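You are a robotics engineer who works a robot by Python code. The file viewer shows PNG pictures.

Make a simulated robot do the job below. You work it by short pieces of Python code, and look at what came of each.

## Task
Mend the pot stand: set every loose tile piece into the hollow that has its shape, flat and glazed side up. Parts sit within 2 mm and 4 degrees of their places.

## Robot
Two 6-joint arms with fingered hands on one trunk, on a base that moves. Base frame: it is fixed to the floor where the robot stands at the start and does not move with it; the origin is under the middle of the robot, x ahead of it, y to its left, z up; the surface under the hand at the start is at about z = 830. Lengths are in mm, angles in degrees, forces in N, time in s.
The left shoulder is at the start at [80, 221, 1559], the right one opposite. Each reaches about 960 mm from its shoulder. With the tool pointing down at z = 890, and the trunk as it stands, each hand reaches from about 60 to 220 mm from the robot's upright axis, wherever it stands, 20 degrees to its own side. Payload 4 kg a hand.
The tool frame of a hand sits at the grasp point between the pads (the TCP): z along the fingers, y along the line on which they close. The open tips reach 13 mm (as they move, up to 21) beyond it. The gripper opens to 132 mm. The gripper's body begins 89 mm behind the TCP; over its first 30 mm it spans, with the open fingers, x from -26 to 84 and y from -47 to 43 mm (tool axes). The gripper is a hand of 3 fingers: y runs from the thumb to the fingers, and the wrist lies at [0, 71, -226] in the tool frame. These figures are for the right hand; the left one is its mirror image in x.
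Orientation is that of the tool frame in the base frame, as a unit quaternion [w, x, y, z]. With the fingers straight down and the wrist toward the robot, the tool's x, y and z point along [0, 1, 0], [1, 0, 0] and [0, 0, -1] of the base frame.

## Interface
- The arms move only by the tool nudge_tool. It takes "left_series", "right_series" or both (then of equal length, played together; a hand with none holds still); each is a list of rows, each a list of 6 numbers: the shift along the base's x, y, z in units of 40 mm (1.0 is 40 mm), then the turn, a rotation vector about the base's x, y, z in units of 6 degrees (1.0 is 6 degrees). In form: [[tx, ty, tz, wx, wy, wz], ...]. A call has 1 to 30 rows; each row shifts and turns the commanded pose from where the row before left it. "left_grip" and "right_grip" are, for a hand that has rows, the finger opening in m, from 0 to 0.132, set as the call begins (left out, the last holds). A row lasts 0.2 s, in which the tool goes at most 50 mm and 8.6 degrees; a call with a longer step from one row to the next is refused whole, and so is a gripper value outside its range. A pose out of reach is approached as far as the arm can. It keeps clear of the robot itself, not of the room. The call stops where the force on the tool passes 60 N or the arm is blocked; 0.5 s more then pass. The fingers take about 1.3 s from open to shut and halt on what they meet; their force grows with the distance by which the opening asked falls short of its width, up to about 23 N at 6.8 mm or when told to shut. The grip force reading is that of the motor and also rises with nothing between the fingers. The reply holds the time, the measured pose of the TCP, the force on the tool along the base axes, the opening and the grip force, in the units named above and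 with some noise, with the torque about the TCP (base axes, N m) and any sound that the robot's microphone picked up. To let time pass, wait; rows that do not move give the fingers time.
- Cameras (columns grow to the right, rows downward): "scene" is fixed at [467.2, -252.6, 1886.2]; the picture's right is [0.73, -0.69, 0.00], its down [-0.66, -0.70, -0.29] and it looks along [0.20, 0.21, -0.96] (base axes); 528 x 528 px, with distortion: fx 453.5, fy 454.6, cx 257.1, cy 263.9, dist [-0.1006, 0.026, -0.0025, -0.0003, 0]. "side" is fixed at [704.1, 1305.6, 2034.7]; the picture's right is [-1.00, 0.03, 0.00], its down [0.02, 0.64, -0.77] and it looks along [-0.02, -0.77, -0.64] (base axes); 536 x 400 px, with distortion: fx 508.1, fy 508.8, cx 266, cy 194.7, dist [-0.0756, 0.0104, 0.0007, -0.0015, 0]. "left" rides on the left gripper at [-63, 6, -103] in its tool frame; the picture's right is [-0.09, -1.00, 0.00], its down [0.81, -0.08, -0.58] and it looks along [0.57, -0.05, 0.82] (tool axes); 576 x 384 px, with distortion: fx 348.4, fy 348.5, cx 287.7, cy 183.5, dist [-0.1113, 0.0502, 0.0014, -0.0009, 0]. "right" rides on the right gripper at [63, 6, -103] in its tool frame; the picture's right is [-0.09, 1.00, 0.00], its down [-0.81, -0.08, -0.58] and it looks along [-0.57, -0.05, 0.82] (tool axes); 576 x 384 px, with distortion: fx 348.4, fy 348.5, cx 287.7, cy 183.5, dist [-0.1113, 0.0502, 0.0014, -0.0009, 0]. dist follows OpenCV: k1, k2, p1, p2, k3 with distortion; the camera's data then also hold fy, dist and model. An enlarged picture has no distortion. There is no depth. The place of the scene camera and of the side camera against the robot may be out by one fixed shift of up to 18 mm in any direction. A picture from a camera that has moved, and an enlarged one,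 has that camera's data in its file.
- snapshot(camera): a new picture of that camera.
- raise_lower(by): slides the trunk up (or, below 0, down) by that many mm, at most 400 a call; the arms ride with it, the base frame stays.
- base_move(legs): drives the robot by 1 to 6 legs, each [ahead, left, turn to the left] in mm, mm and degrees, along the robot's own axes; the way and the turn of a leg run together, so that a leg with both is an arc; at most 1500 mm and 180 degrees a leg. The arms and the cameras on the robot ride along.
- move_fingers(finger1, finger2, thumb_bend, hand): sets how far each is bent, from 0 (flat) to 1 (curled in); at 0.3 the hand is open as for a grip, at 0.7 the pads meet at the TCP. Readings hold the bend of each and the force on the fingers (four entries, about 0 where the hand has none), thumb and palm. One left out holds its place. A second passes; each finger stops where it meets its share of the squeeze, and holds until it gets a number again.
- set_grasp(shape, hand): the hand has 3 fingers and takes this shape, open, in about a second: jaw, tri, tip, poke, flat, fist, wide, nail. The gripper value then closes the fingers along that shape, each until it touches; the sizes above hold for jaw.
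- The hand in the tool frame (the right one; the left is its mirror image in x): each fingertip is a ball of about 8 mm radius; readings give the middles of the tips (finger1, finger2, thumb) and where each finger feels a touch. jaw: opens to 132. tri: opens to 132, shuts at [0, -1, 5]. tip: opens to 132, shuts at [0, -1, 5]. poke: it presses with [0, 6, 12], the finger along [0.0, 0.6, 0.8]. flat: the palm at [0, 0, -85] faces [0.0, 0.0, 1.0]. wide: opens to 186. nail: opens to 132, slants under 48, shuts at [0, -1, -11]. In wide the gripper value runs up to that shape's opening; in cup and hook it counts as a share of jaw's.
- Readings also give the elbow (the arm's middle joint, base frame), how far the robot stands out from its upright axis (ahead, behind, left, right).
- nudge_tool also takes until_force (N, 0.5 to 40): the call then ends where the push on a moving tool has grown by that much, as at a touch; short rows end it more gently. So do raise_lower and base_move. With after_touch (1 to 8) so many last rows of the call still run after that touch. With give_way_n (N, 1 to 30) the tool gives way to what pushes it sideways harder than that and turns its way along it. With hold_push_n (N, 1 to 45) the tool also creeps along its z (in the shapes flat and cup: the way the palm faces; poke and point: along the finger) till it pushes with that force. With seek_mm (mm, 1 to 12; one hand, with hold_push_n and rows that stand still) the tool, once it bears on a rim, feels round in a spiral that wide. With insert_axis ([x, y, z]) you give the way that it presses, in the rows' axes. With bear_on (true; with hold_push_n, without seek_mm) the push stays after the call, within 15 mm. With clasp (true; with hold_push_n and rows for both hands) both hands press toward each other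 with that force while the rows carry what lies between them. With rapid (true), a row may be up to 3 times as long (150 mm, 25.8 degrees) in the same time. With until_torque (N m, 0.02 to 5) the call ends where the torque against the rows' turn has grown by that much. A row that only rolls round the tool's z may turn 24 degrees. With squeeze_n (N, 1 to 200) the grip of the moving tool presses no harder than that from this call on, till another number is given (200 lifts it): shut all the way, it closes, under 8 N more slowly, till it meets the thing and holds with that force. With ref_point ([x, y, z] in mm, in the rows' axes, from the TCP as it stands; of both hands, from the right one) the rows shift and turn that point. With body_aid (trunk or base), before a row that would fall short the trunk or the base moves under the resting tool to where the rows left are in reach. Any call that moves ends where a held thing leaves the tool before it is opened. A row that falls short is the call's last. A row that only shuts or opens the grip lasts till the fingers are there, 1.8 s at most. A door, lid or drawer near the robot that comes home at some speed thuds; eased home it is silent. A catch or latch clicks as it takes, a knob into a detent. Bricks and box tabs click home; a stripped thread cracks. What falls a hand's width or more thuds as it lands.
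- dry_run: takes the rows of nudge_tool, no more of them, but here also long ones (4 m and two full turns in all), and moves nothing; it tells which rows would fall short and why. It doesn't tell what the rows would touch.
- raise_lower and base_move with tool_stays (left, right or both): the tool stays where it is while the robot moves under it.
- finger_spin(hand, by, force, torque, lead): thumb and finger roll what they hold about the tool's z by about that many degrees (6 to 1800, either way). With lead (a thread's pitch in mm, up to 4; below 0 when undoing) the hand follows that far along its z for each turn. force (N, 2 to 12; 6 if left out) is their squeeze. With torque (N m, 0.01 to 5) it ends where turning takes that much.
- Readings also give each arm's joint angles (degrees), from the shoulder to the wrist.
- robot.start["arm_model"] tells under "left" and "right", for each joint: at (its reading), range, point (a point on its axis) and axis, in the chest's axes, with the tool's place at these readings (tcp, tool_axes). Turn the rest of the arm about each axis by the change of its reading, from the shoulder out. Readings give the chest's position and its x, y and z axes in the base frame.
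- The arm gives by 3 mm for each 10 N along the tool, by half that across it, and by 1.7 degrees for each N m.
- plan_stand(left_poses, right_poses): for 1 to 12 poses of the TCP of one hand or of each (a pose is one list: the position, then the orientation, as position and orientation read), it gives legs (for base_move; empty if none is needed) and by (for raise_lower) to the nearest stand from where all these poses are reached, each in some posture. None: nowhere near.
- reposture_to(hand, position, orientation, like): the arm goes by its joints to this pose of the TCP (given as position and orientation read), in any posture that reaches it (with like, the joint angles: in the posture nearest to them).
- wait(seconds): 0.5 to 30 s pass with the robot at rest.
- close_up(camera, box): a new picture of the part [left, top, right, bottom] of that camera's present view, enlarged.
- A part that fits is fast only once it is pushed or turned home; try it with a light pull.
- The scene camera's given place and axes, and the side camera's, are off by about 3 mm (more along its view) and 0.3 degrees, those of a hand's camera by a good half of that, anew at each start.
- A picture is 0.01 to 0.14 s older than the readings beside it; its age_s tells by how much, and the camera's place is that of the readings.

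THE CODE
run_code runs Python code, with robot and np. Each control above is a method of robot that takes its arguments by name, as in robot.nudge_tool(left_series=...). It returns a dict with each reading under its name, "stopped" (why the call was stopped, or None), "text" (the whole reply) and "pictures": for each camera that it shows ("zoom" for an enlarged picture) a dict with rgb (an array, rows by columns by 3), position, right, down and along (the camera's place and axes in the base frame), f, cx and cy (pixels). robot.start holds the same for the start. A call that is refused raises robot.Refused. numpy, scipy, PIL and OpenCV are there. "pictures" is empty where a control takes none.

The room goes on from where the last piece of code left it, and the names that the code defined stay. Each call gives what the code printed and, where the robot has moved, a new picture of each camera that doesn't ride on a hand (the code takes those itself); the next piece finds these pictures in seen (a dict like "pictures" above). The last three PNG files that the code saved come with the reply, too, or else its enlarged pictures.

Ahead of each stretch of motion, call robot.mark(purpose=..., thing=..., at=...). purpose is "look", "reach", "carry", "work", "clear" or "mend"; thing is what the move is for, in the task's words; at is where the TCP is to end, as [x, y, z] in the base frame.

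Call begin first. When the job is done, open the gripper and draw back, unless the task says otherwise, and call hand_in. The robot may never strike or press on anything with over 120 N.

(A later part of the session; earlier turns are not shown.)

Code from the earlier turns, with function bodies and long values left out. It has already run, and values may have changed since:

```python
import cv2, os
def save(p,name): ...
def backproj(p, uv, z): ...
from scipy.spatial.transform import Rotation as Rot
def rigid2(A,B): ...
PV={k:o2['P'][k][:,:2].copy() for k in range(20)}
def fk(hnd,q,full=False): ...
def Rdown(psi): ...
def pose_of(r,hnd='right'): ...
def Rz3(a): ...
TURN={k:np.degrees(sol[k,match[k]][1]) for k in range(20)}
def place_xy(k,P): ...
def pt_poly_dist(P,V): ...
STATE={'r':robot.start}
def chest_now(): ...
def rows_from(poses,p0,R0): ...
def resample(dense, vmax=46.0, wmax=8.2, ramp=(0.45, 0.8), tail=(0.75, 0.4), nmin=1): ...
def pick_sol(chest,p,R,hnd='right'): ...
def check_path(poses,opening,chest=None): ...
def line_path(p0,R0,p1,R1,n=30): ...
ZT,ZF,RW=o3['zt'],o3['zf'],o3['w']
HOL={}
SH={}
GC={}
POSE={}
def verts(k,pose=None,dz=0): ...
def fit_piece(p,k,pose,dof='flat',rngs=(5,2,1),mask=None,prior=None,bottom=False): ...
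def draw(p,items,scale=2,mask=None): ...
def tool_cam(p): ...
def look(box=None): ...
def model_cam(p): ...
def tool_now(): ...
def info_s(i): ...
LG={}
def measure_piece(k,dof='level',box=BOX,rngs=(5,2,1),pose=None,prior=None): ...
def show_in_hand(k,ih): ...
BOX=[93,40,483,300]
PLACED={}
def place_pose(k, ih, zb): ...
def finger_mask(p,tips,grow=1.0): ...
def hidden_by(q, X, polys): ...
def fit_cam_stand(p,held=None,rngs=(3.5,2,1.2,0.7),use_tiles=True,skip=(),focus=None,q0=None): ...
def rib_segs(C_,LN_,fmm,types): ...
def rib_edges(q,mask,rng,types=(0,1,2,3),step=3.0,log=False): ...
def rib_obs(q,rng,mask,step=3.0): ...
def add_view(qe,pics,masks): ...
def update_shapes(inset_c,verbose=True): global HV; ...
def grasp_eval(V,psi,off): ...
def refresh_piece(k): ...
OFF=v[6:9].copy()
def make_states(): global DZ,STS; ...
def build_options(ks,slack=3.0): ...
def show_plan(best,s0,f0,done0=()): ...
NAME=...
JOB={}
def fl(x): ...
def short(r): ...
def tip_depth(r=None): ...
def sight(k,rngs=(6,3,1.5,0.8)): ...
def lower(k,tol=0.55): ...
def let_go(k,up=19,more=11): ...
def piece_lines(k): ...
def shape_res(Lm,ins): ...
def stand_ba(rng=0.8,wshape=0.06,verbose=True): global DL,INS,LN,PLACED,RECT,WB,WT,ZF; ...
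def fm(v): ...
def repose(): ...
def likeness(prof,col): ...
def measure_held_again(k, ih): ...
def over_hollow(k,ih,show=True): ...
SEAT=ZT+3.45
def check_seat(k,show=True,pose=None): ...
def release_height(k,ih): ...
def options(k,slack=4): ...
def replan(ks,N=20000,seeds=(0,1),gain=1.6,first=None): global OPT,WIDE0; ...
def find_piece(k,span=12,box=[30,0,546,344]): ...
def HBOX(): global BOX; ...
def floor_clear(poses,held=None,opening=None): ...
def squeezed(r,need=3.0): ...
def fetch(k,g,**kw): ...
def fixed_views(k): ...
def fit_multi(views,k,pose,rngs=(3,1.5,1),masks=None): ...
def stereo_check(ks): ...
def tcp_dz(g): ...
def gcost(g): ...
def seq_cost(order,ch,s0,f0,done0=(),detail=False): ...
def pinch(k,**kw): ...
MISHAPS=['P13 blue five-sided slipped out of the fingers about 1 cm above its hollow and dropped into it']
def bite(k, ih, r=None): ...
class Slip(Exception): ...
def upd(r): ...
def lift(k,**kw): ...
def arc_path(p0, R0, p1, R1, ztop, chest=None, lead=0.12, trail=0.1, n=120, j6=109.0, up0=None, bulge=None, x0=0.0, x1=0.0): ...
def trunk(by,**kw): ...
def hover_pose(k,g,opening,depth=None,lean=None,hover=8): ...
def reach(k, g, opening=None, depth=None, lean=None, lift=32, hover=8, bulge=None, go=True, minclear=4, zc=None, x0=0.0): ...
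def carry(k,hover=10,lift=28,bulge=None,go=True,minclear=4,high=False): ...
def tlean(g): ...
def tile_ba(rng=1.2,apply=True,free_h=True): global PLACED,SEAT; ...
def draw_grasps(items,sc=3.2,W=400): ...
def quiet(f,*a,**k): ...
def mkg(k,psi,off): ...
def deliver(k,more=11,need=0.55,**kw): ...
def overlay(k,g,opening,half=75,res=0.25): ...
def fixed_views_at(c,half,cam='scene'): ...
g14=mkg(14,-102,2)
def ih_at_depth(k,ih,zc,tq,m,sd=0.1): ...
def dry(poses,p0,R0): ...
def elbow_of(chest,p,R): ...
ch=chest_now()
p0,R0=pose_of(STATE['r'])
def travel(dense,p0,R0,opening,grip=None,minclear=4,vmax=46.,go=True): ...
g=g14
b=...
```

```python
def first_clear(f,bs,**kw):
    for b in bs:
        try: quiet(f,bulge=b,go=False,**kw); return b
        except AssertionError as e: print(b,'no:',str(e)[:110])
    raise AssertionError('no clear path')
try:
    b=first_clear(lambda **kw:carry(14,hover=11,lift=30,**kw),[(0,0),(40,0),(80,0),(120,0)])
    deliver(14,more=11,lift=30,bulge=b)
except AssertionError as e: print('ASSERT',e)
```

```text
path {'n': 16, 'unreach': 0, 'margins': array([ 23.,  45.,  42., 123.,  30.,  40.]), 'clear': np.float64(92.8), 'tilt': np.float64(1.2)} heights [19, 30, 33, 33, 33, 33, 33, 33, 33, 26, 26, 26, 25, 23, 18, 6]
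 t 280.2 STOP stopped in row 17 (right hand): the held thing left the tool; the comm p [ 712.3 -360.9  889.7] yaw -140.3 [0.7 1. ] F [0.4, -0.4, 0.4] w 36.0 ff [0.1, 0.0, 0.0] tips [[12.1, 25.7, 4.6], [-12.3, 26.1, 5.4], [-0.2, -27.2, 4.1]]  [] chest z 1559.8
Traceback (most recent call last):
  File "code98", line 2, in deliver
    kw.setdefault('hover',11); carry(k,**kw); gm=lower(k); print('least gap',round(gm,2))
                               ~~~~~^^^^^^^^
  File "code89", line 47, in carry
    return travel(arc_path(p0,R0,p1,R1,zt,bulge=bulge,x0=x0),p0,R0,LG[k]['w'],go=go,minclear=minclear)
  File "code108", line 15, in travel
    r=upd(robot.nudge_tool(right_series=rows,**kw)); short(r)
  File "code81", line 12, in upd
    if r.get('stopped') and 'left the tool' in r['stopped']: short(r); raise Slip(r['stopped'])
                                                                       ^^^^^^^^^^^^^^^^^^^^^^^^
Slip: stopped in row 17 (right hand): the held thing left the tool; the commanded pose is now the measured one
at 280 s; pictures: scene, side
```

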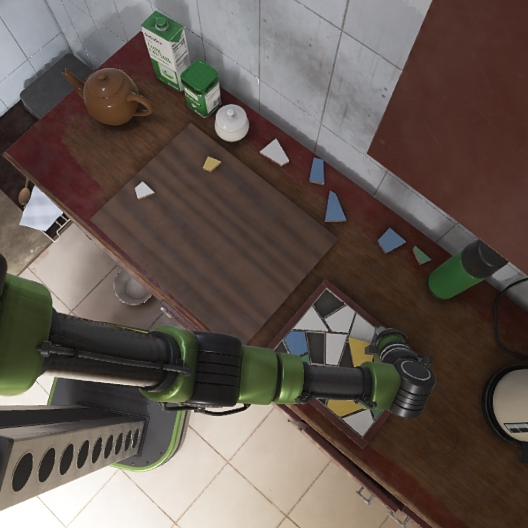

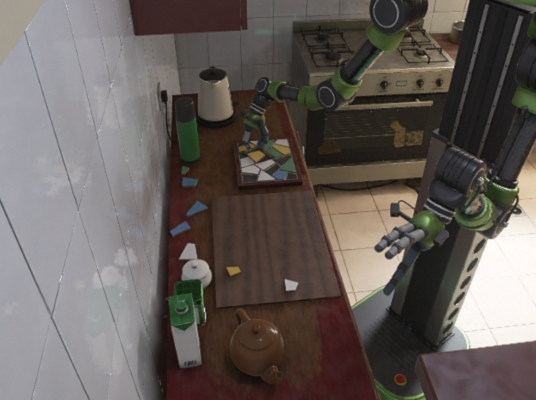

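```python
MISHAPS.append('P14 yellow four-sided slipped out near the end of the carry, fell about 3 cm on the stand')
print(STATE['r']['text'][-1500:])
pic=look(); save(cv2.resize(pic['rgb'],None,fx=2,fy=2,interpolation=cv2.INTER_CUBIC),'h.png')
c=np.r_[GC[14]+[-20,20],SEAT]
save(np.hstack([cv2.resize(fixed_views_at(c,90,'scene')['rgb'],(760,760)),cv2.resize(fixed_views_at(c,90,'side')['rgb'],(1018,760))]),'f.png'); print(GC[14])
```

```text
t: 280.2
left_position: [467.8, 678.2, 1314.3]
left_orientation: [0.246, 0.336, 0.731, 0.541]
left_force: [-0.1, -0.1, 0.3]
left_wrist_torque: [0.0, -0.02, -0.01]
left_gripper_width: 132.0
left_finger_force: 0.1
left_shape: jaw
left_bend: [0.3, 0.3, 0.3]
left_finger forces: [0.0, 0.0, 0.0, 0.0, 0.0, 0.0]
left_fingertips: [[-11.7, 72.9, 4.7], [12.2, 73.4, 4.9], [-0.1, -75.0, 4.1]]
left_joint angles: [5.2, 10.1, 0.0, 133.1, -0.1, -110.2, -0.3]
left_elbow: [143.3, 393.8, 1196.9]
right_position: [712.3, -360.9, 889.7]
right_orientation: [-0.002, 0.905, -0.425, -0.011]
right_force: [0.4, -0.4, 0.4]
right_wrist_torque: [-0.02, -0.01, 0.0]
right_gripper_width: 36.0
right_finger_force: 0.0
right_shape: jaw
right_bend: [0.59, 0.59, 0.59]
right_finger forces: [0.1, 0.0, 0.0, 0.0, 0.0, 0.0]
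right_fingertips: [[12.1, 25.7, 4.6], [-12.3, 26.1, 5.4], [-0.2, -27.2, 4.1]]
right_joint angles: [83.8, 23.7, 0.0, 53.1, 40.6, -79.3, 83.8]
right_elbow: [441.9, -167.4, 1232.8]
right joints allow a turn about the tool's z of: [70.0, -50.0]
trunk travel left (down, up): [-812.0, 28.0]
robot x, y, heading: [124.8, 100.3, 35.8]
stands out: [651.0, 290.0, 298.0, 811.0]
chest position: [129.4, 102.9, 1559.8]
chest axes: [[0.8118, 0.5839, -0.0016], [-0.5839, 0.8118, 0.0006], [0.0016, 0.0004, 1.0]]
stopped in row 17 (right hand): the held thing left the tool; the commanded pose is now the measured one
[ 716.11317261 -370.05884175]
at 281 s; pictures: h.png, f.png
```

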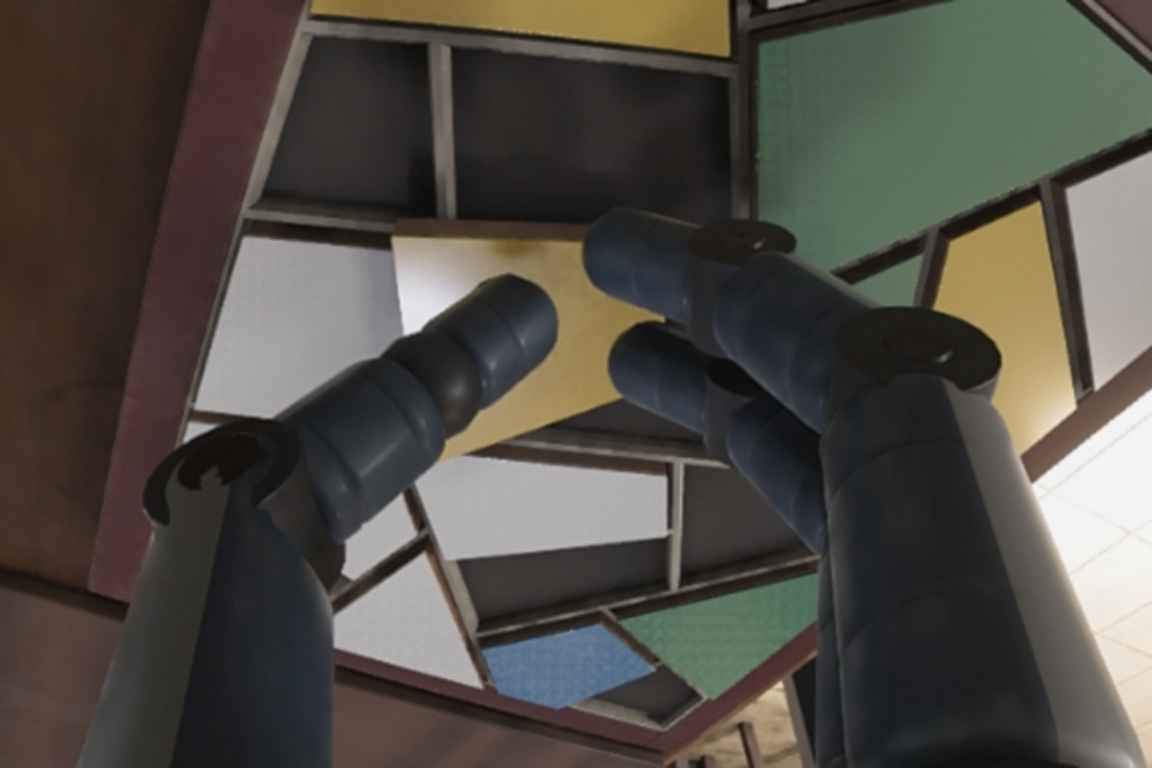

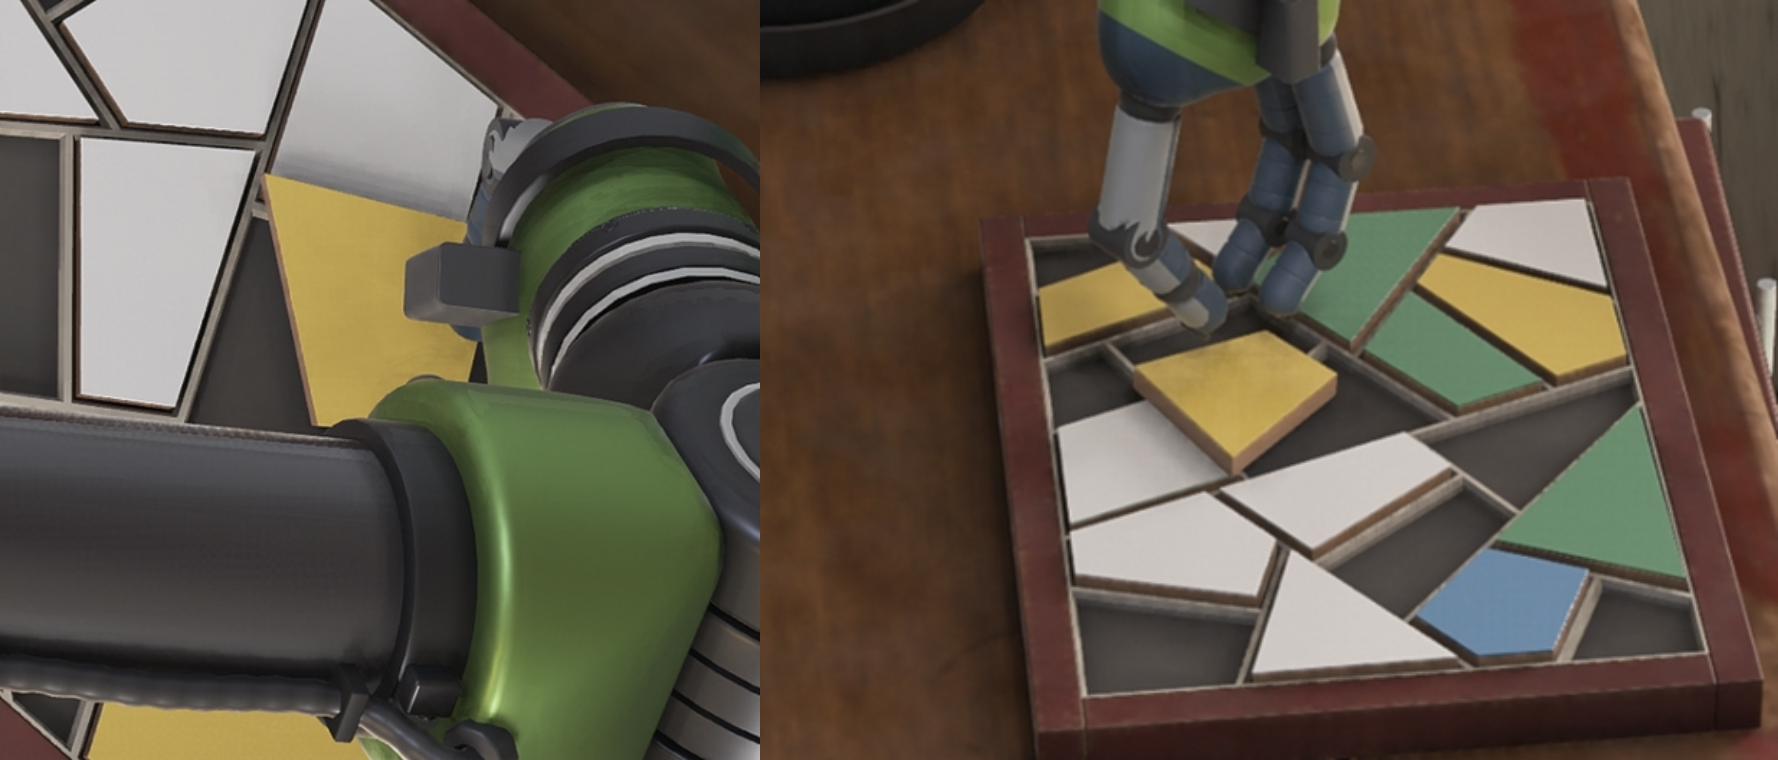

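```python
# the fingers have shut since the last reading
r_=STATE['r']; tips_now=[[11.6,4.9,4.7],[-11.7,4.7,5.3],[0.2,-4.5,3.6]]
keepT=r_['right_fingertips']; r_['right_fingertips']=tips_now
pic=look(); q0=model_cam(pic); qe,inf,mask=fit_cam_stand(pic,None,focus=GC[14]); print(inf['good'],inf['ribs'],inf['tiles'],inf['med'],inf['v'])
A=backproj(qe,np.array([393,236])/2,SEAT+9).ravel(); print(A)
vs=[fixed_views_at(c,70,'scene'),fixed_views_at(c,70,'side')]
print(np.round(SH[14],1), np.round(SH[14]+GC[14],1))
pS=fixed_views_at(c,90,'side'); sx=pS['rgb'].shape[1]/1018; sy=pS['rgb'].shape[0]/760
Cn=np.array([backproj(pS,np.array([(u-760)*sx,v*sy]),z).ravel() for u,v,z in ((1134,368,SEAT+9),(1268,331,SEAT+5.5),(1336,373,SEAT+5.5),(1232,458,SEAT+9))]); print(np.round(Cn,1))
best=min([(rigid2(SH[14],np.roll(Cn[::s,:2],j,0)),s,j) for s in (1,-1) for j in range(4)],key=lambda a:a[0][2]); print(best)
th,t,e=best[0]; ps0=(np.r_[t,SEAT+7.5],Rz3(np.degrees(th)))
ps,cnt=fit_multi(vs+[qe],14,ps0,rngs=(4,2.5,1.5,1),masks=[None,None,mask]); print(np.round(ps[0],1),np.round(np.degrees(Rot.from_matrix(ps[1]).as_rotvec()),1),cnt,np.round(verts(14,ps)[:,2]-SEAT,1))
PS14=ps
save(np.hstack([cv2.resize(draw(v,[(verts(14,ps),(255,0,0))],2),(int(600*v['rgb'].shape[1]/v['rgb'].shape[0]),600),interpolation=cv2.INTER_AREA) for v in vs]),'f.png')
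save(draw(qe,[(verts(14,ps),(255,0,0))],2,mask),'h.png')
```

```text
466 316 290 0.178 [ 1.15  2.03  1.17 -0.26  0.06 -0.07]
[ 744.79752075 -346.57363649  863.13685183]
[[ 36.5 -10. ]
 [-11.1 -35.6]
 [-35.2  -9. ]
 [  3.4  45.2]] [[ 752.6 -380. ]
 [ 705.  -405.6]
 [ 680.9 -379.1]
 [ 719.5 -324.9]]
[[ 745.1 -345.6  863.1]
 [ 697.9 -372.   859.6]
 [ 674.3 -346.   859.6]
 [ 711.2 -291.9  863.1]]
((np.float64(0.017070124237046434), array([ 708.69046998, -336.50487913]), np.float64(0.5195325331041967)), 1, 0)
[ 708.9 -337.7  861.8] [ 2.5 -4.   1.4] [[6, 1, 32, 27], [26, 16, 32, 30], [0, 0, 13, 8]] [9.8 5.3 4.7 9.8]
at 281 s; pictures: f.png, h.png
```

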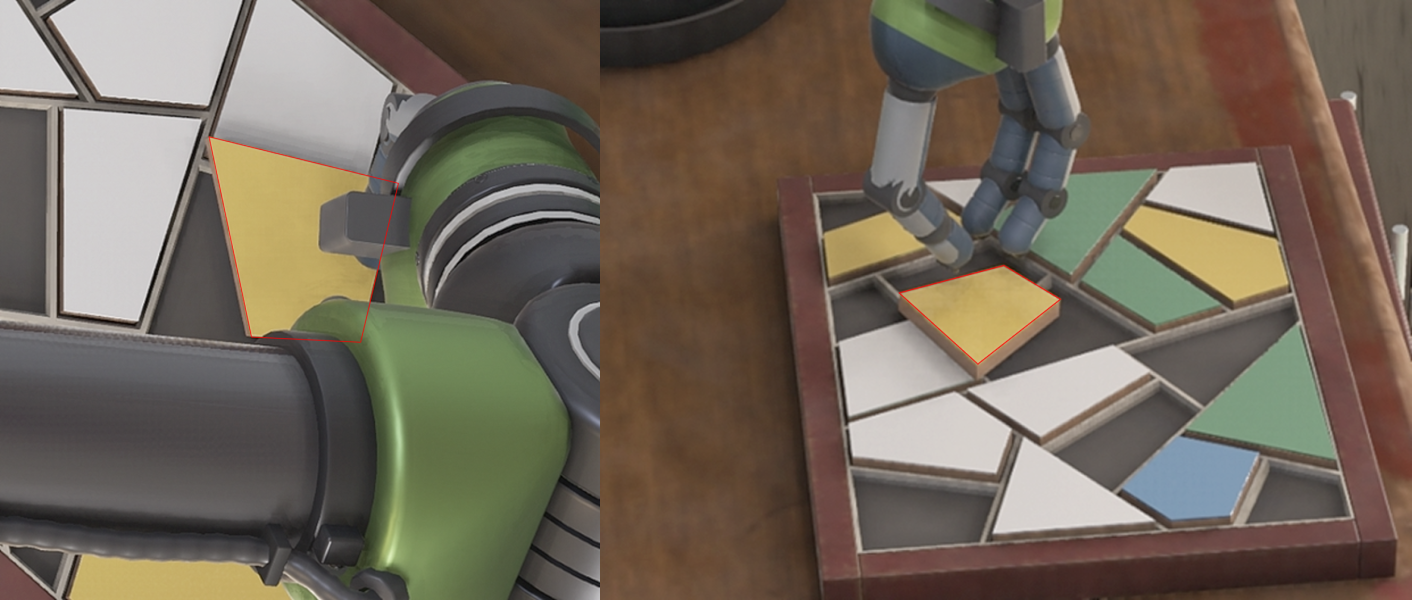

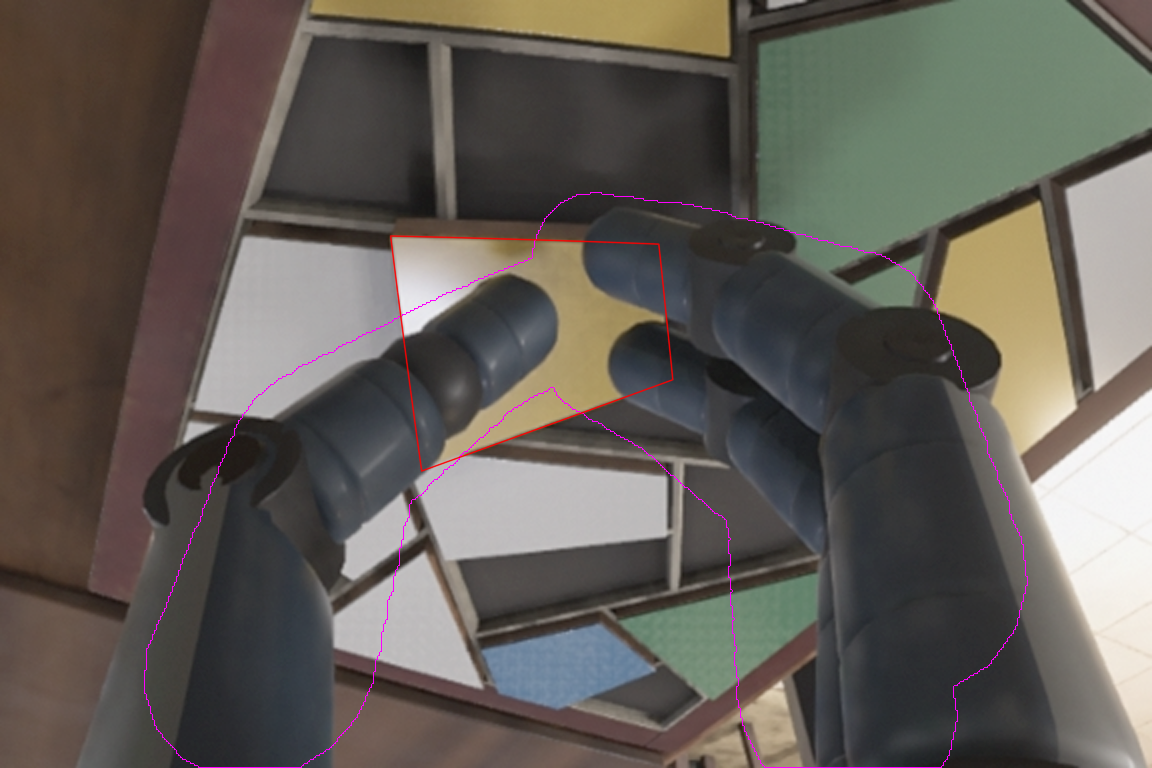

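```python
POSE[14]=PS14; PV[14]=verts(14)[:,:2]
cands=[grasp_eval(PV[14],psi,off) for psi in np.arange(-150,-128,1.) for off in np.arange(-4,8,0.25)]; cands=[c_ for c_ in cands if c_ and not c_['straddle'] and abs(c_['ang'][2]-7)<0.6]
g=max(cands,key=lambda c_:c_['margin']); g=mkg(14,g['psi'],g['off']); print(np.round(g['tips'],1))
for t in g['tips']: print('  to ribs',round(min(pt_poly_dist(t,HOL[j]) for j in range(20)),1),'to seated',round(min(pt_poly_dist(t,verts(j,PLACED[j])[:,:2]) for j in PLACED),1))
lean=tlean(g)*1.5; opening=69; pg,Rg,depth=hover_pose(14,g,opening,None,lean); JOB.update(k=14,opening=opening,lean=lean)
p0,R0=tool_now(); p1=pg+OFF+[0,0,17]; print(np.round(p0,1),np.round(p1,1))
robot.mark(purpose='mend',thing=NAME[14],at=fl(pg+OFF))
poses=resample(line_path(p0,R0,p1,Rg),vmax=10,wmax=3); rows=rows_from(poses,p0,R0)+[[0.]*6]; print(len(rows),robot.dry_run(right_series=rows)['text'][:60])
r=upd(robot.nudge_tool(right_series=rows,right_grip=opening/1000)); short(r)
print(sight(14,rngs=(3,1.5,0.8)))
q,m,psf,info=measure_piece(14,'full',box=[63,0,513,300],rngs=(2,1,0.7),pose=JOB['ps'],prior=(5,5,5,2,2,3))
print('full fit',np.round(psf[0]-JOB['ps'][0],2),np.round(np.degrees(Rot.from_matrix(psf[1]@JOB['ps'][1].T).as_rotvec()),2),info_s(info))
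```

```text
grasp -140.0 3.5 [4. 4. 8.] w 57.8 dy -1.5 margin 5.9
[[ 689.3 -374.4]
 [ 672.7 -357. ]
 [ 737.5 -318.3]]
  to ribs -5.7 to seated 14.0
  to ribs -10.3 to seated 13.6
  to ribs -15.0 to seated -13.4
[ 712.5 -362.6  888.1] [ 710.1 -342.2  884.9]
5 every row is in reach
right fingertips at the last pose, as 
 t 283.5  p [ 710.8 -339.5  886.7] yaw -140.2 [ 1.9 -3.2] F [0.8, -0.7, -0.1] w 69.0 ff [0.0, 0.1, 0.0] tips [[11.9, 42.4, 6.2], [-12.1, 42.4, 4.9], [0.1, -42.4, 4.1]]  [] chest z 1560.2
 piece moved by [-0.6 -1.3 -0.2] -0.2 {'n': 129, 'nall': 129, 'rms': 0.098, 'edges': [51, 16, 32, 30]}
True
full fit [-0.03 -0.09  0.28] [-0.36 -0.69 -0.08] {'n': 129, 'nall': 129, 'rms': 0.061, 'edges': [51, 16, 32, 30]}
at 284 s; pictures: scene, side, sight.png
```

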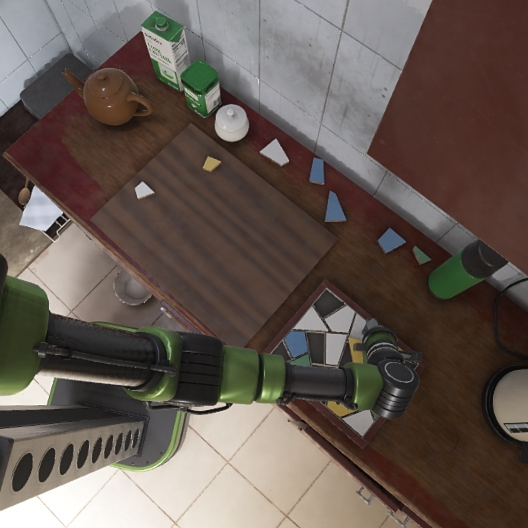

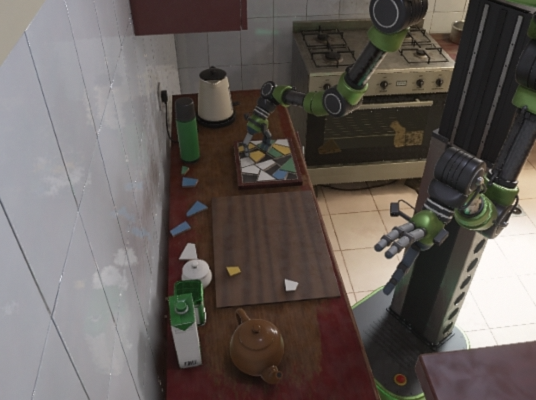

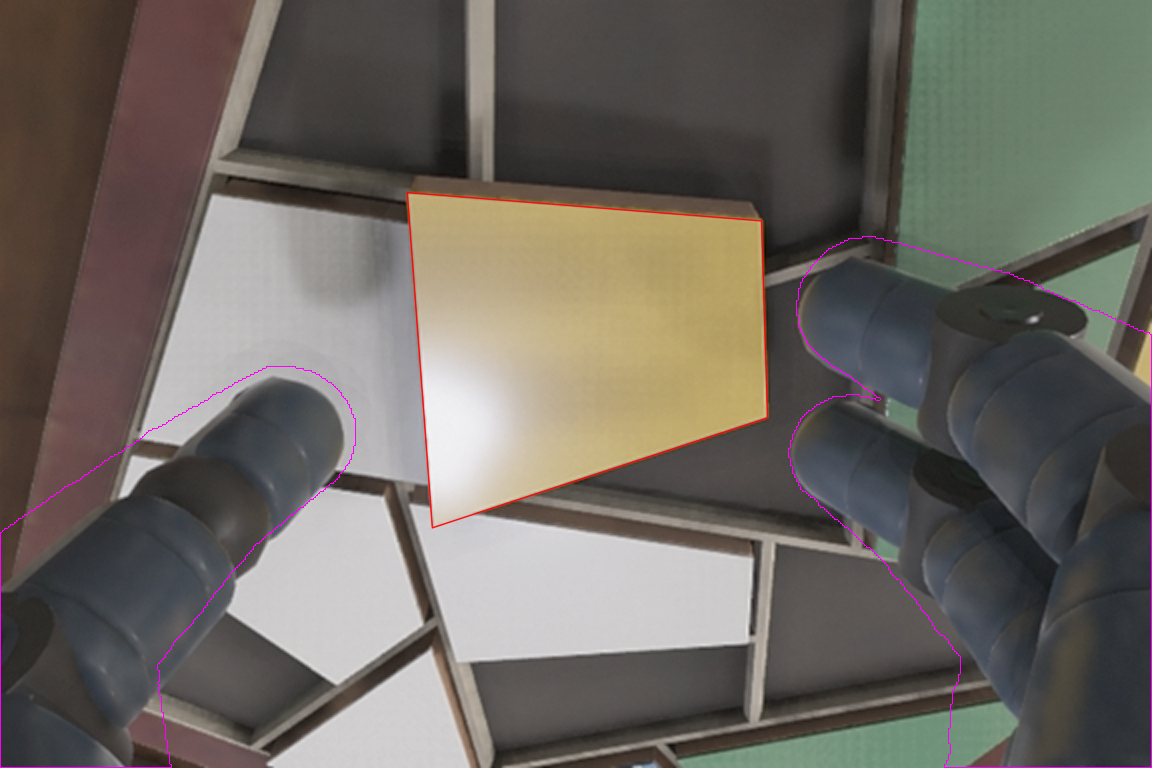

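```python
JOB['ps']=psf
ok=pinch(14,extra=5); print(ok)
if ok: ok=lift(14,dz=11); print('lift',ok)
```

```text
down [ -0.9  -2.2 -19.3]
 t 285.7 STOP stopped in row 8 (right hand): the force on the tool changed by as muc p [ 710.1 -342.7  868.7] yaw -140.0 [ 1.5 -4.1] F [-0.6, -0.3, 1.3] w 69.1 ff [0.9, 0.0, 0.0] tips [[11.6, 43.0, 4.9], [-12.1, 42.4, 4.9], [0.1, -42.4, 4.1]] [[7.0, 43.3, 13.6], None, None] [] chest z 1560.1
 t 287.3  p [ 710.3 -342.3  868.2] yaw -140.0 [ 1.4 -4.2] F [0.9, -0.6, 1.6] w 54.4 ff [2.2, 3.1, 5.2] tips [[12.7, 34.4, 5.2], [-11.9, 35.3, 5.0], [-0.2, -36.2, 4.1]] [[11.0, 28.2, 5.9], [-11.8, 30.0, 5.9], [-1.2, -28.8, 5.0]] [] chest z 1560.2
grasp point in tool [-0.54 -0.21  5.08] turn [1.06 0.66 0.58]
   {'n': 103, 'nall': 106, 'rms': 0.043, 'edges': [50, 0, 31, 22]} grip force 4.7
True
 bite at the pinch [0.2 0.7 0.4]
 t 288.4  p [ 709.2 -340.7  878.4] yaw -140.0 [ 1.6 -4.2] F [0.3, -0.3, -0.5] w 54.4 ff [2.2, 2.6, 4.7] tips [[12.7, 34.4, 5.2], [-11.9, 35.3, 5.0], [-0.2, -36.2, 4.1]] [[10.7, 29.0, 6.4], [-11.9, 30.7, 6.0], [-0.3, -29.8, 6.5]] [] chest z 1560.2
grasp point in tool [-0.65 -0.3   5.67] turn [1.04 1.06 0.57]
   {'n': 102, 'nall': 104, 'rms': 0.055, 'edges': [50, 1, 31, 20]}
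 bite [0.7 1.4 1. ]
lift True
at 288 s; pictures: scene, side, held.png
```

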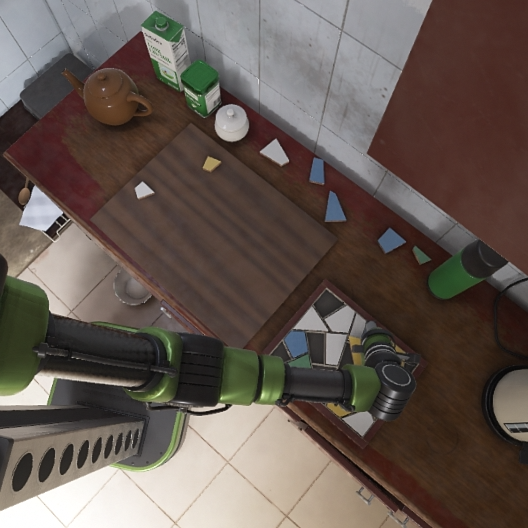

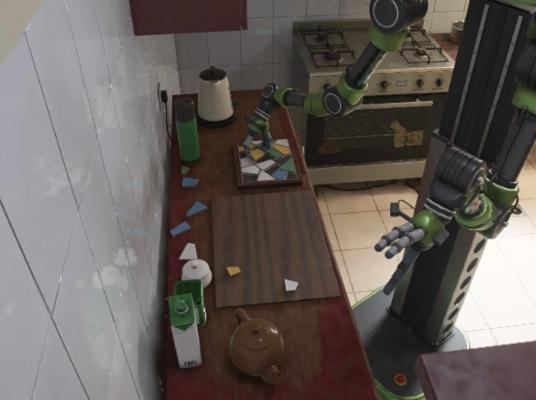

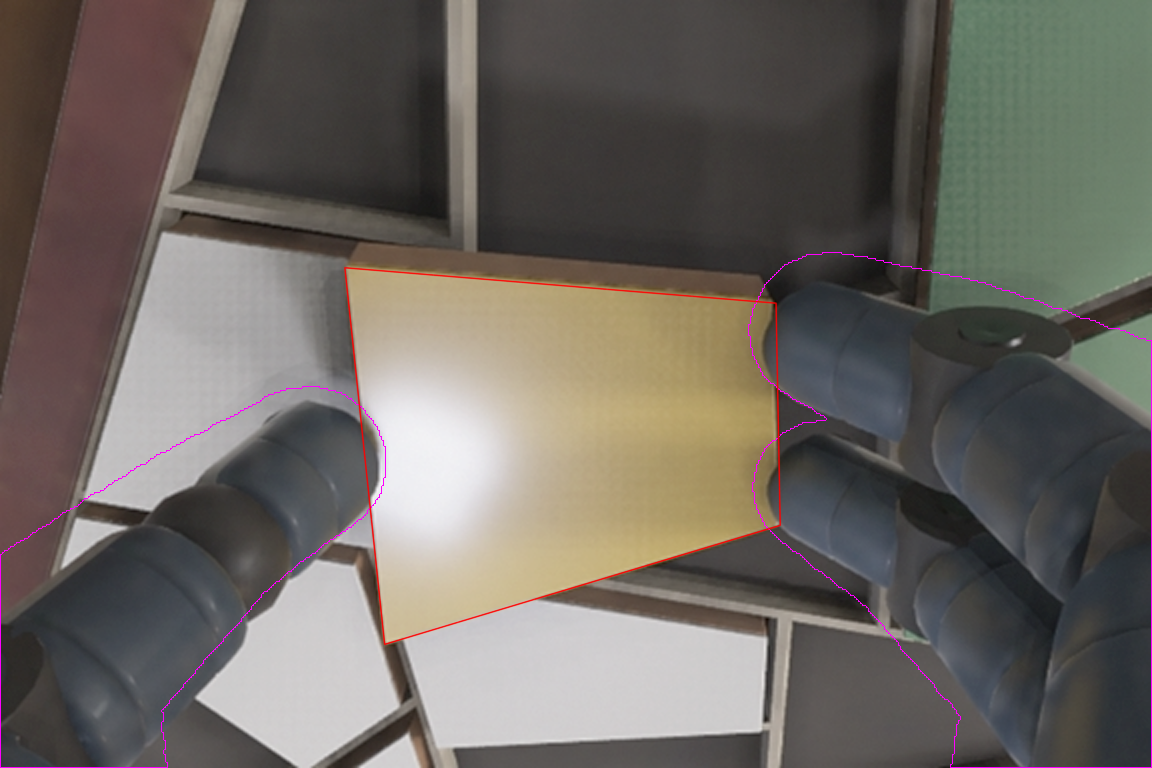

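```python
k=14; z=look(BOX); tq=tool_cam(z); m=finger_mask(z,STATE['r']['right_fingertips'],0.2)
ih,info=fit_piece(tq,k,JOB['ih'],'full',mask=m,rngs=(1.5,1,0.7),prior=(3,3,3,3,3,3),bottom=True); show_in_hand(k,ih); print(info_s(info))
if info['n']>0.9*info['nall']: JOB['ih']=ih
p1,R1=place_pose(k,JOB['ih'],ZT+9); p0,R0=tool_now(); p1=p1+OFF
try:
    travel(line_path(p0,R0,p1,R1),p0,R0,LG[k]['w'],vmax=14)
    gm=lower(k); print('least gap',gm)
    if gm>0.55: let_go(k)
except AssertionError as e: print('ASSERT',e)
```

```text
grasp point in tool [-0.73 -0.38  5.86] turn [0.89 0.86 0.5 ]
{'n': 109, 'nall': 109, 'rms': 0.071, 'edges': [51, 5, 32, 21]}
 path {'n': 5, 'unreach': 0, 'margins': array([ 23.,  86.,  42., 119.,  38.,  91.]), 'clear': np.float64(91.1), 'tilt': np.float64(3.7)} heights [5, 5, 5, 5, 5]
 t 289.8  p [ 718.5 -376.7  875.8] yaw -140.9 [0.2 0.9] F [0.2, -0.2, -0.2] w 54.4 ff [2.1, 2.7, 4.6] tips [[12.7, 34.4, 5.2], [-11.9, 35.3, 5.0], [-0.2, -36.2, 4.1]] [[10.8, 28.8, 6.2], [-12.3, 29.1, 6.9], [-1.1, -29.2, 5.9]] [] chest z 1560.2
   in hand [-0.6 -0.3  5.7] 95 103 0.07 | stand 486 282 330 0.168 [ 1.47  2.2  -0.77] | over hollow [0.93 0.34 9.36] [-0.2 -0.5 -0. ] gaps [1.4 2.6 2.3 0.6]
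 release at 3.7 [3.7, 3.3, -1.0]
 t 290.7  p [ 715.9 -375.4  870.4] yaw -141.1 [0.4 1.4] F [-0.4, 0.0, -0.9] w 54.4 ff [2.1, 2.6, 4.6] tips [[12.7, 34.4, 5.2], [-11.9, 35.3, 5.0], [-0.2, -36.2, 4.1]] [[10.5, 29.9, 5.6], [-11.6, 30.3, 6.4], [-0.9, -28.9, 6.4]] [] chest z 1560.2
   in hand [-0.6 -0.3  5.6] 104 107 0.043 | stand 489 281 334 0.156 [-0.28  2.02  1.  ] | over hollow [-1.   -0.13  5.98] [ 0.1 -0.1  0. ] gaps [2.  0.8 0.9 2.5]
 t 291.5  p [ 718.8 -375.8  868.9] yaw -140.9 [0.5 1.4] F [-0.5, 0.5, -0.4] w 54.4 ff [2.1, 2.5, 4.6] tips [[12.7, 34.4, 5.2], [-11.9, 35.3, 5.0], [-0.2, -36.2, 4.1]] [[10.1, 28.5, 6.3], [-12.3, 29.7, 6.2], [-1.4, -28.7, 6.7]] [] chest z 1560.2
   in hand [-0.6 -0.3  5.6] 105 107 0.045 | stand 473 277 318 0.147 [0.42 1.27 1.05] | over hollow [0.72 0.29 3.91] [ 0.1 -0.2  0. ] gaps [1.6 2.4 2.1 0.9]
least gap 0.8504596041387018
 t 293.8  p [ 718.9 -373.2  888.2] yaw -140.9 [0.4 1.3] F [-0.4, 0.4, -0.3] w 67.6 ff [0.0, 0.0, 0.1] tips [[11.9, 41.9, 4.9], [-11.8, 41.3, 4.9], [0.3, -42.3, 3.9]]  [] chest z 1560.2
  stand 607 390 379 0.147 | free fit corner heights [ 1.1 -0.3 -0.8  0.5] {'n': 105, 'nall': 105, 'rms': 0.063, 'edges': [26, 16, 32, 31]}
  flat fit [-0.6   1.09] 0.22 gaps [2.79 1.87 0.38 1.5 ] 101 105 0.117 SEATED
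at 294 s; pictures: scene, side, over.png, seat.png
```

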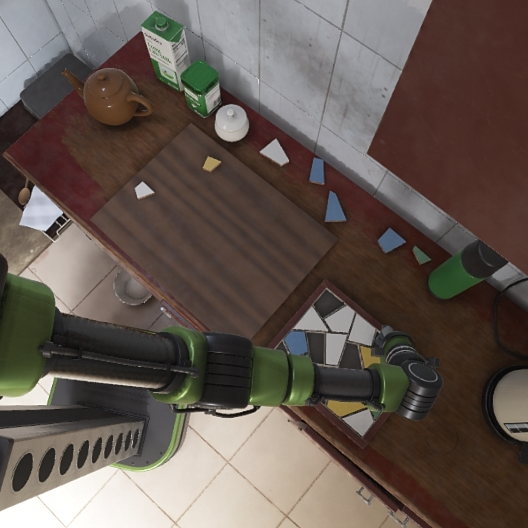

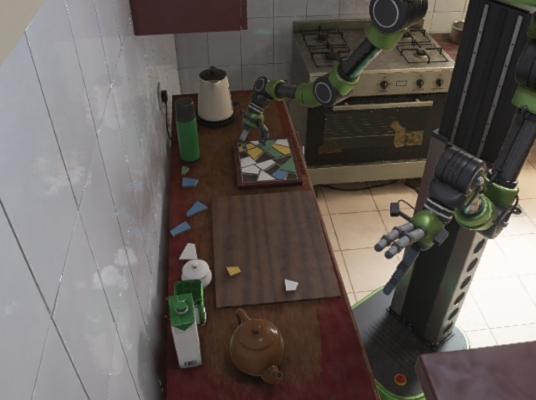

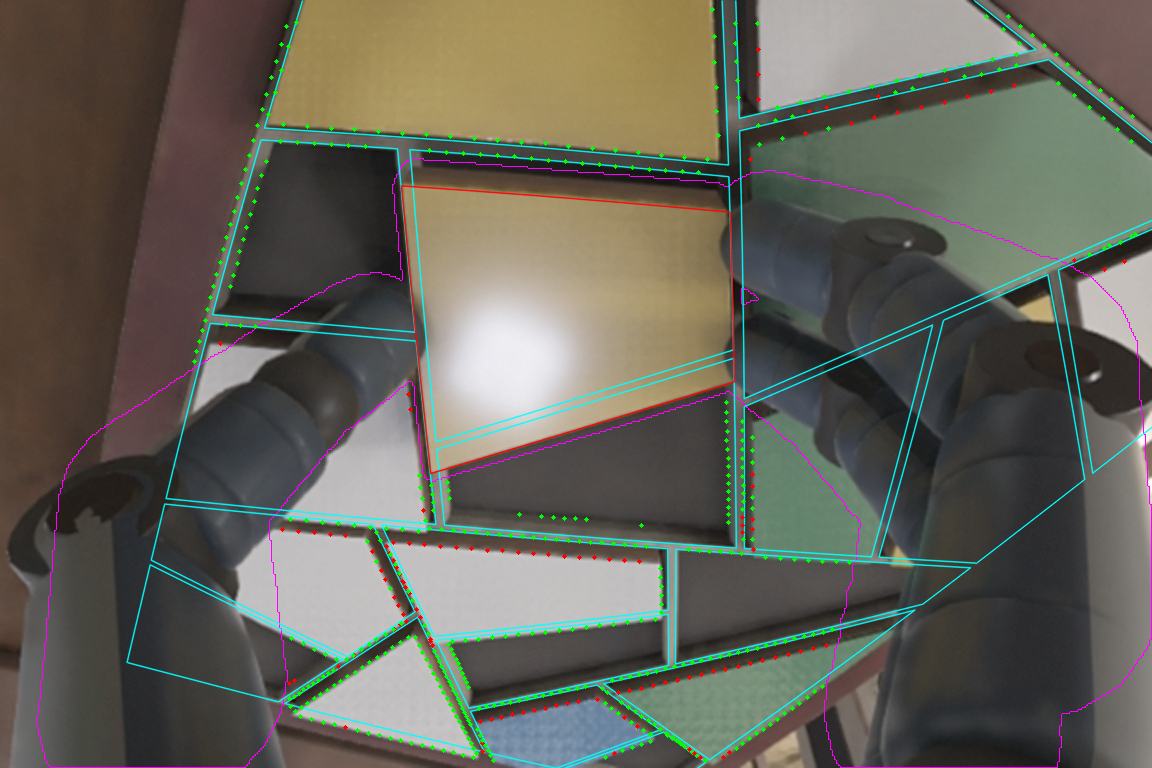

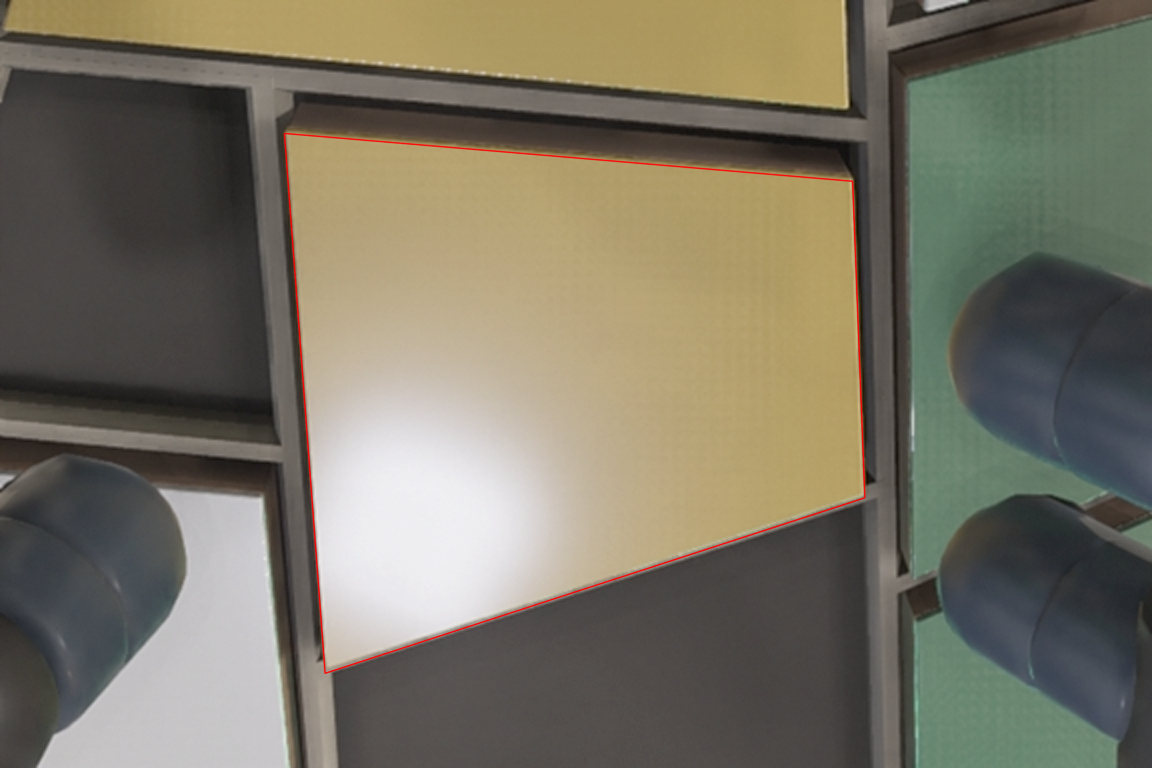

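```python
Cs=JOB['Cs']; vs=fixed_views(14)[1:]+[Cs['qe']]
ps,cnt=fit_multi(vs,14,PLACED[14],masks=[None,Cs['mask']]); print('side+hand',np.round(ps[0][:2]-GC[14],2),np.round(verts(14,ps)[:,2]-SEAT,1),cnt)
for k in (11,0,10):
    ps,cnt=fit_multi(fixed_views(k)[1:]+[Cs['qe']],k,PLACED[k],masks=[None,Cs['mask']]); print(k,np.round(ps[0][:2]-GC[k],2),np.round(verts(k,ps)[:,2]-SEAT,1),cnt)
save(cv2.resize(fixed_views_at(np.r_[GC[14],SEAT],60,'side')['rgb'],None,fx=2,fy=2,interpolation=cv2.INTER_CUBIC),'f.png')
g=mkg(2,86,0); ch=chest_now()
for zc in (1290,1305,1320):
    c2=(ch[0]+[0,0,zc-ch[0][2]],ch[1]); pg,Rg,_=hover_pose(2,g,82,None,tlean(g)); pg=pg+OFF
    print(zc,check_path([(pg,Rg),(pg+[0,0,22],Rg)],82,c2))
    p1=np.r_[place_xy(2,g['ctr']),ZT+14.5+11]+OFF; R1=Rdown(g['psi']+TURN[2]); p0=pg+[0,0,12]
    print('   ',check_path([(p1,R1),(p1-[0,0,10],R1)],82,c2),check_path(resample(arc_path(p0,Rg,p1,R1,p1[2]+25,chest=c2)),69,c2))
print(reach(2,g,opening=82,lean=tlean(g),zc=1305,go=False))
```

```text
side+hand [-0.32  0.77] [0.7 0.3 0.4 0.9] [[21, 16, 32, 27], [26, 16, 32, 31]]
11 [0.52 0.06] [ 0.   0.2  0.1 -0. ] [[16, 28, 16, 15], [10, 37, 8, 0]]
0 [-0.2   0.32] [ 0.5  0.1 -0.1  0.1] [[31, 26, 19, 18], [19, 2, 0, 25]]
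10 [0.32 0.79] [0.5 0.3 0.4 0.9] [[14, 15, 46, 27], [24, 21, 15, 25]]
grasp 86 0 [3. 3. 8.] w 68.6 dy -1.4 margin 10.9
1290 {'n': 2, 'unreach': 0, 'margins': array([ 94.,  70.,  35., 126.,   4., 100.]), 'clear': np.float64(8.3), 'tilt': np.float64(0.5)}
    {'n': 2, 'unreach': 0, 'margins': array([ 24.,  84.,  42., 120.,   2.,  57.]), 'clear': np.float64(146.9), 'tilt': 0} {'n': 36, 'unreach': 0, 'margins': array([ 23.,  68.,  24., 110.,   2.,  56.]), 'clear': np.float64(12.2), 'tilt': np.float64(58.8)}
1305 {'n': 2, 'unreach': 0, 'margins': array([ 94.,  69.,  31., 127.,   6., 102.]), 'clear': np.float64(7.7), 'tilt': np.float64(0.5)}
    {'n': 2, 'unreach': 0, 'margins': array([ 24.,  83.,  44., 121.,   4.,  59.]), 'clear': np.float64(146.9), 'tilt': 0} {'n': 36, 'unreach': 0, 'margins': array([ 24.,  68.,  25., 112.,   4.,  57.]), 'clear': np.float64(9.2), 'tilt': np.float64(56.6)}
1320 {'n': 2, 'unreach': 0, 'margins': array([ 94.,  68.,  26., 128.,   9., 103.]), 'clear': np.float64(7.1), 'tilt': np.float64(0.5)}
    {'n': 2, 'unreach': 0, 'margins': array([ 24.,  82.,  45., 121.,   6.,  60.]), 'clear': np.float64(146.9), 'tilt': 0} {'n': 35, 'unreach': 0, 'margins': array([ 24.,  68.,  27., 114.,   5.,  59.]), 'clear': np.float64(8.7), 'tilt': np.float64(54.3)}
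 low end {'n': 2, 'unreach': 0, 'margins': array([ 94.,  69.,  31., 127.,   6., 102.]), 'clear': np.float64(7.7), 'tilt': np.float64(0.5)}
 path {'n': 33, 'unreach': 0, 'margins': array([ 25.,  70.,  37., 124.,   5.,  89.]), 'clear': np.float64(8.6), 'tilt': np.float64(36.8)} heights [25, 33, 42, 50, 58, 66, 74, 82, 88, 93, 105, 110, 115, 119, 123, 128, 132, 137, 142, 148, 154, 161, 168, 176, 185, 195, 205, 215, 227, 246, 259, 263, 266]
 rapid 10.0 28
clear
at 294 s; pictures: scene, side, f.png
```

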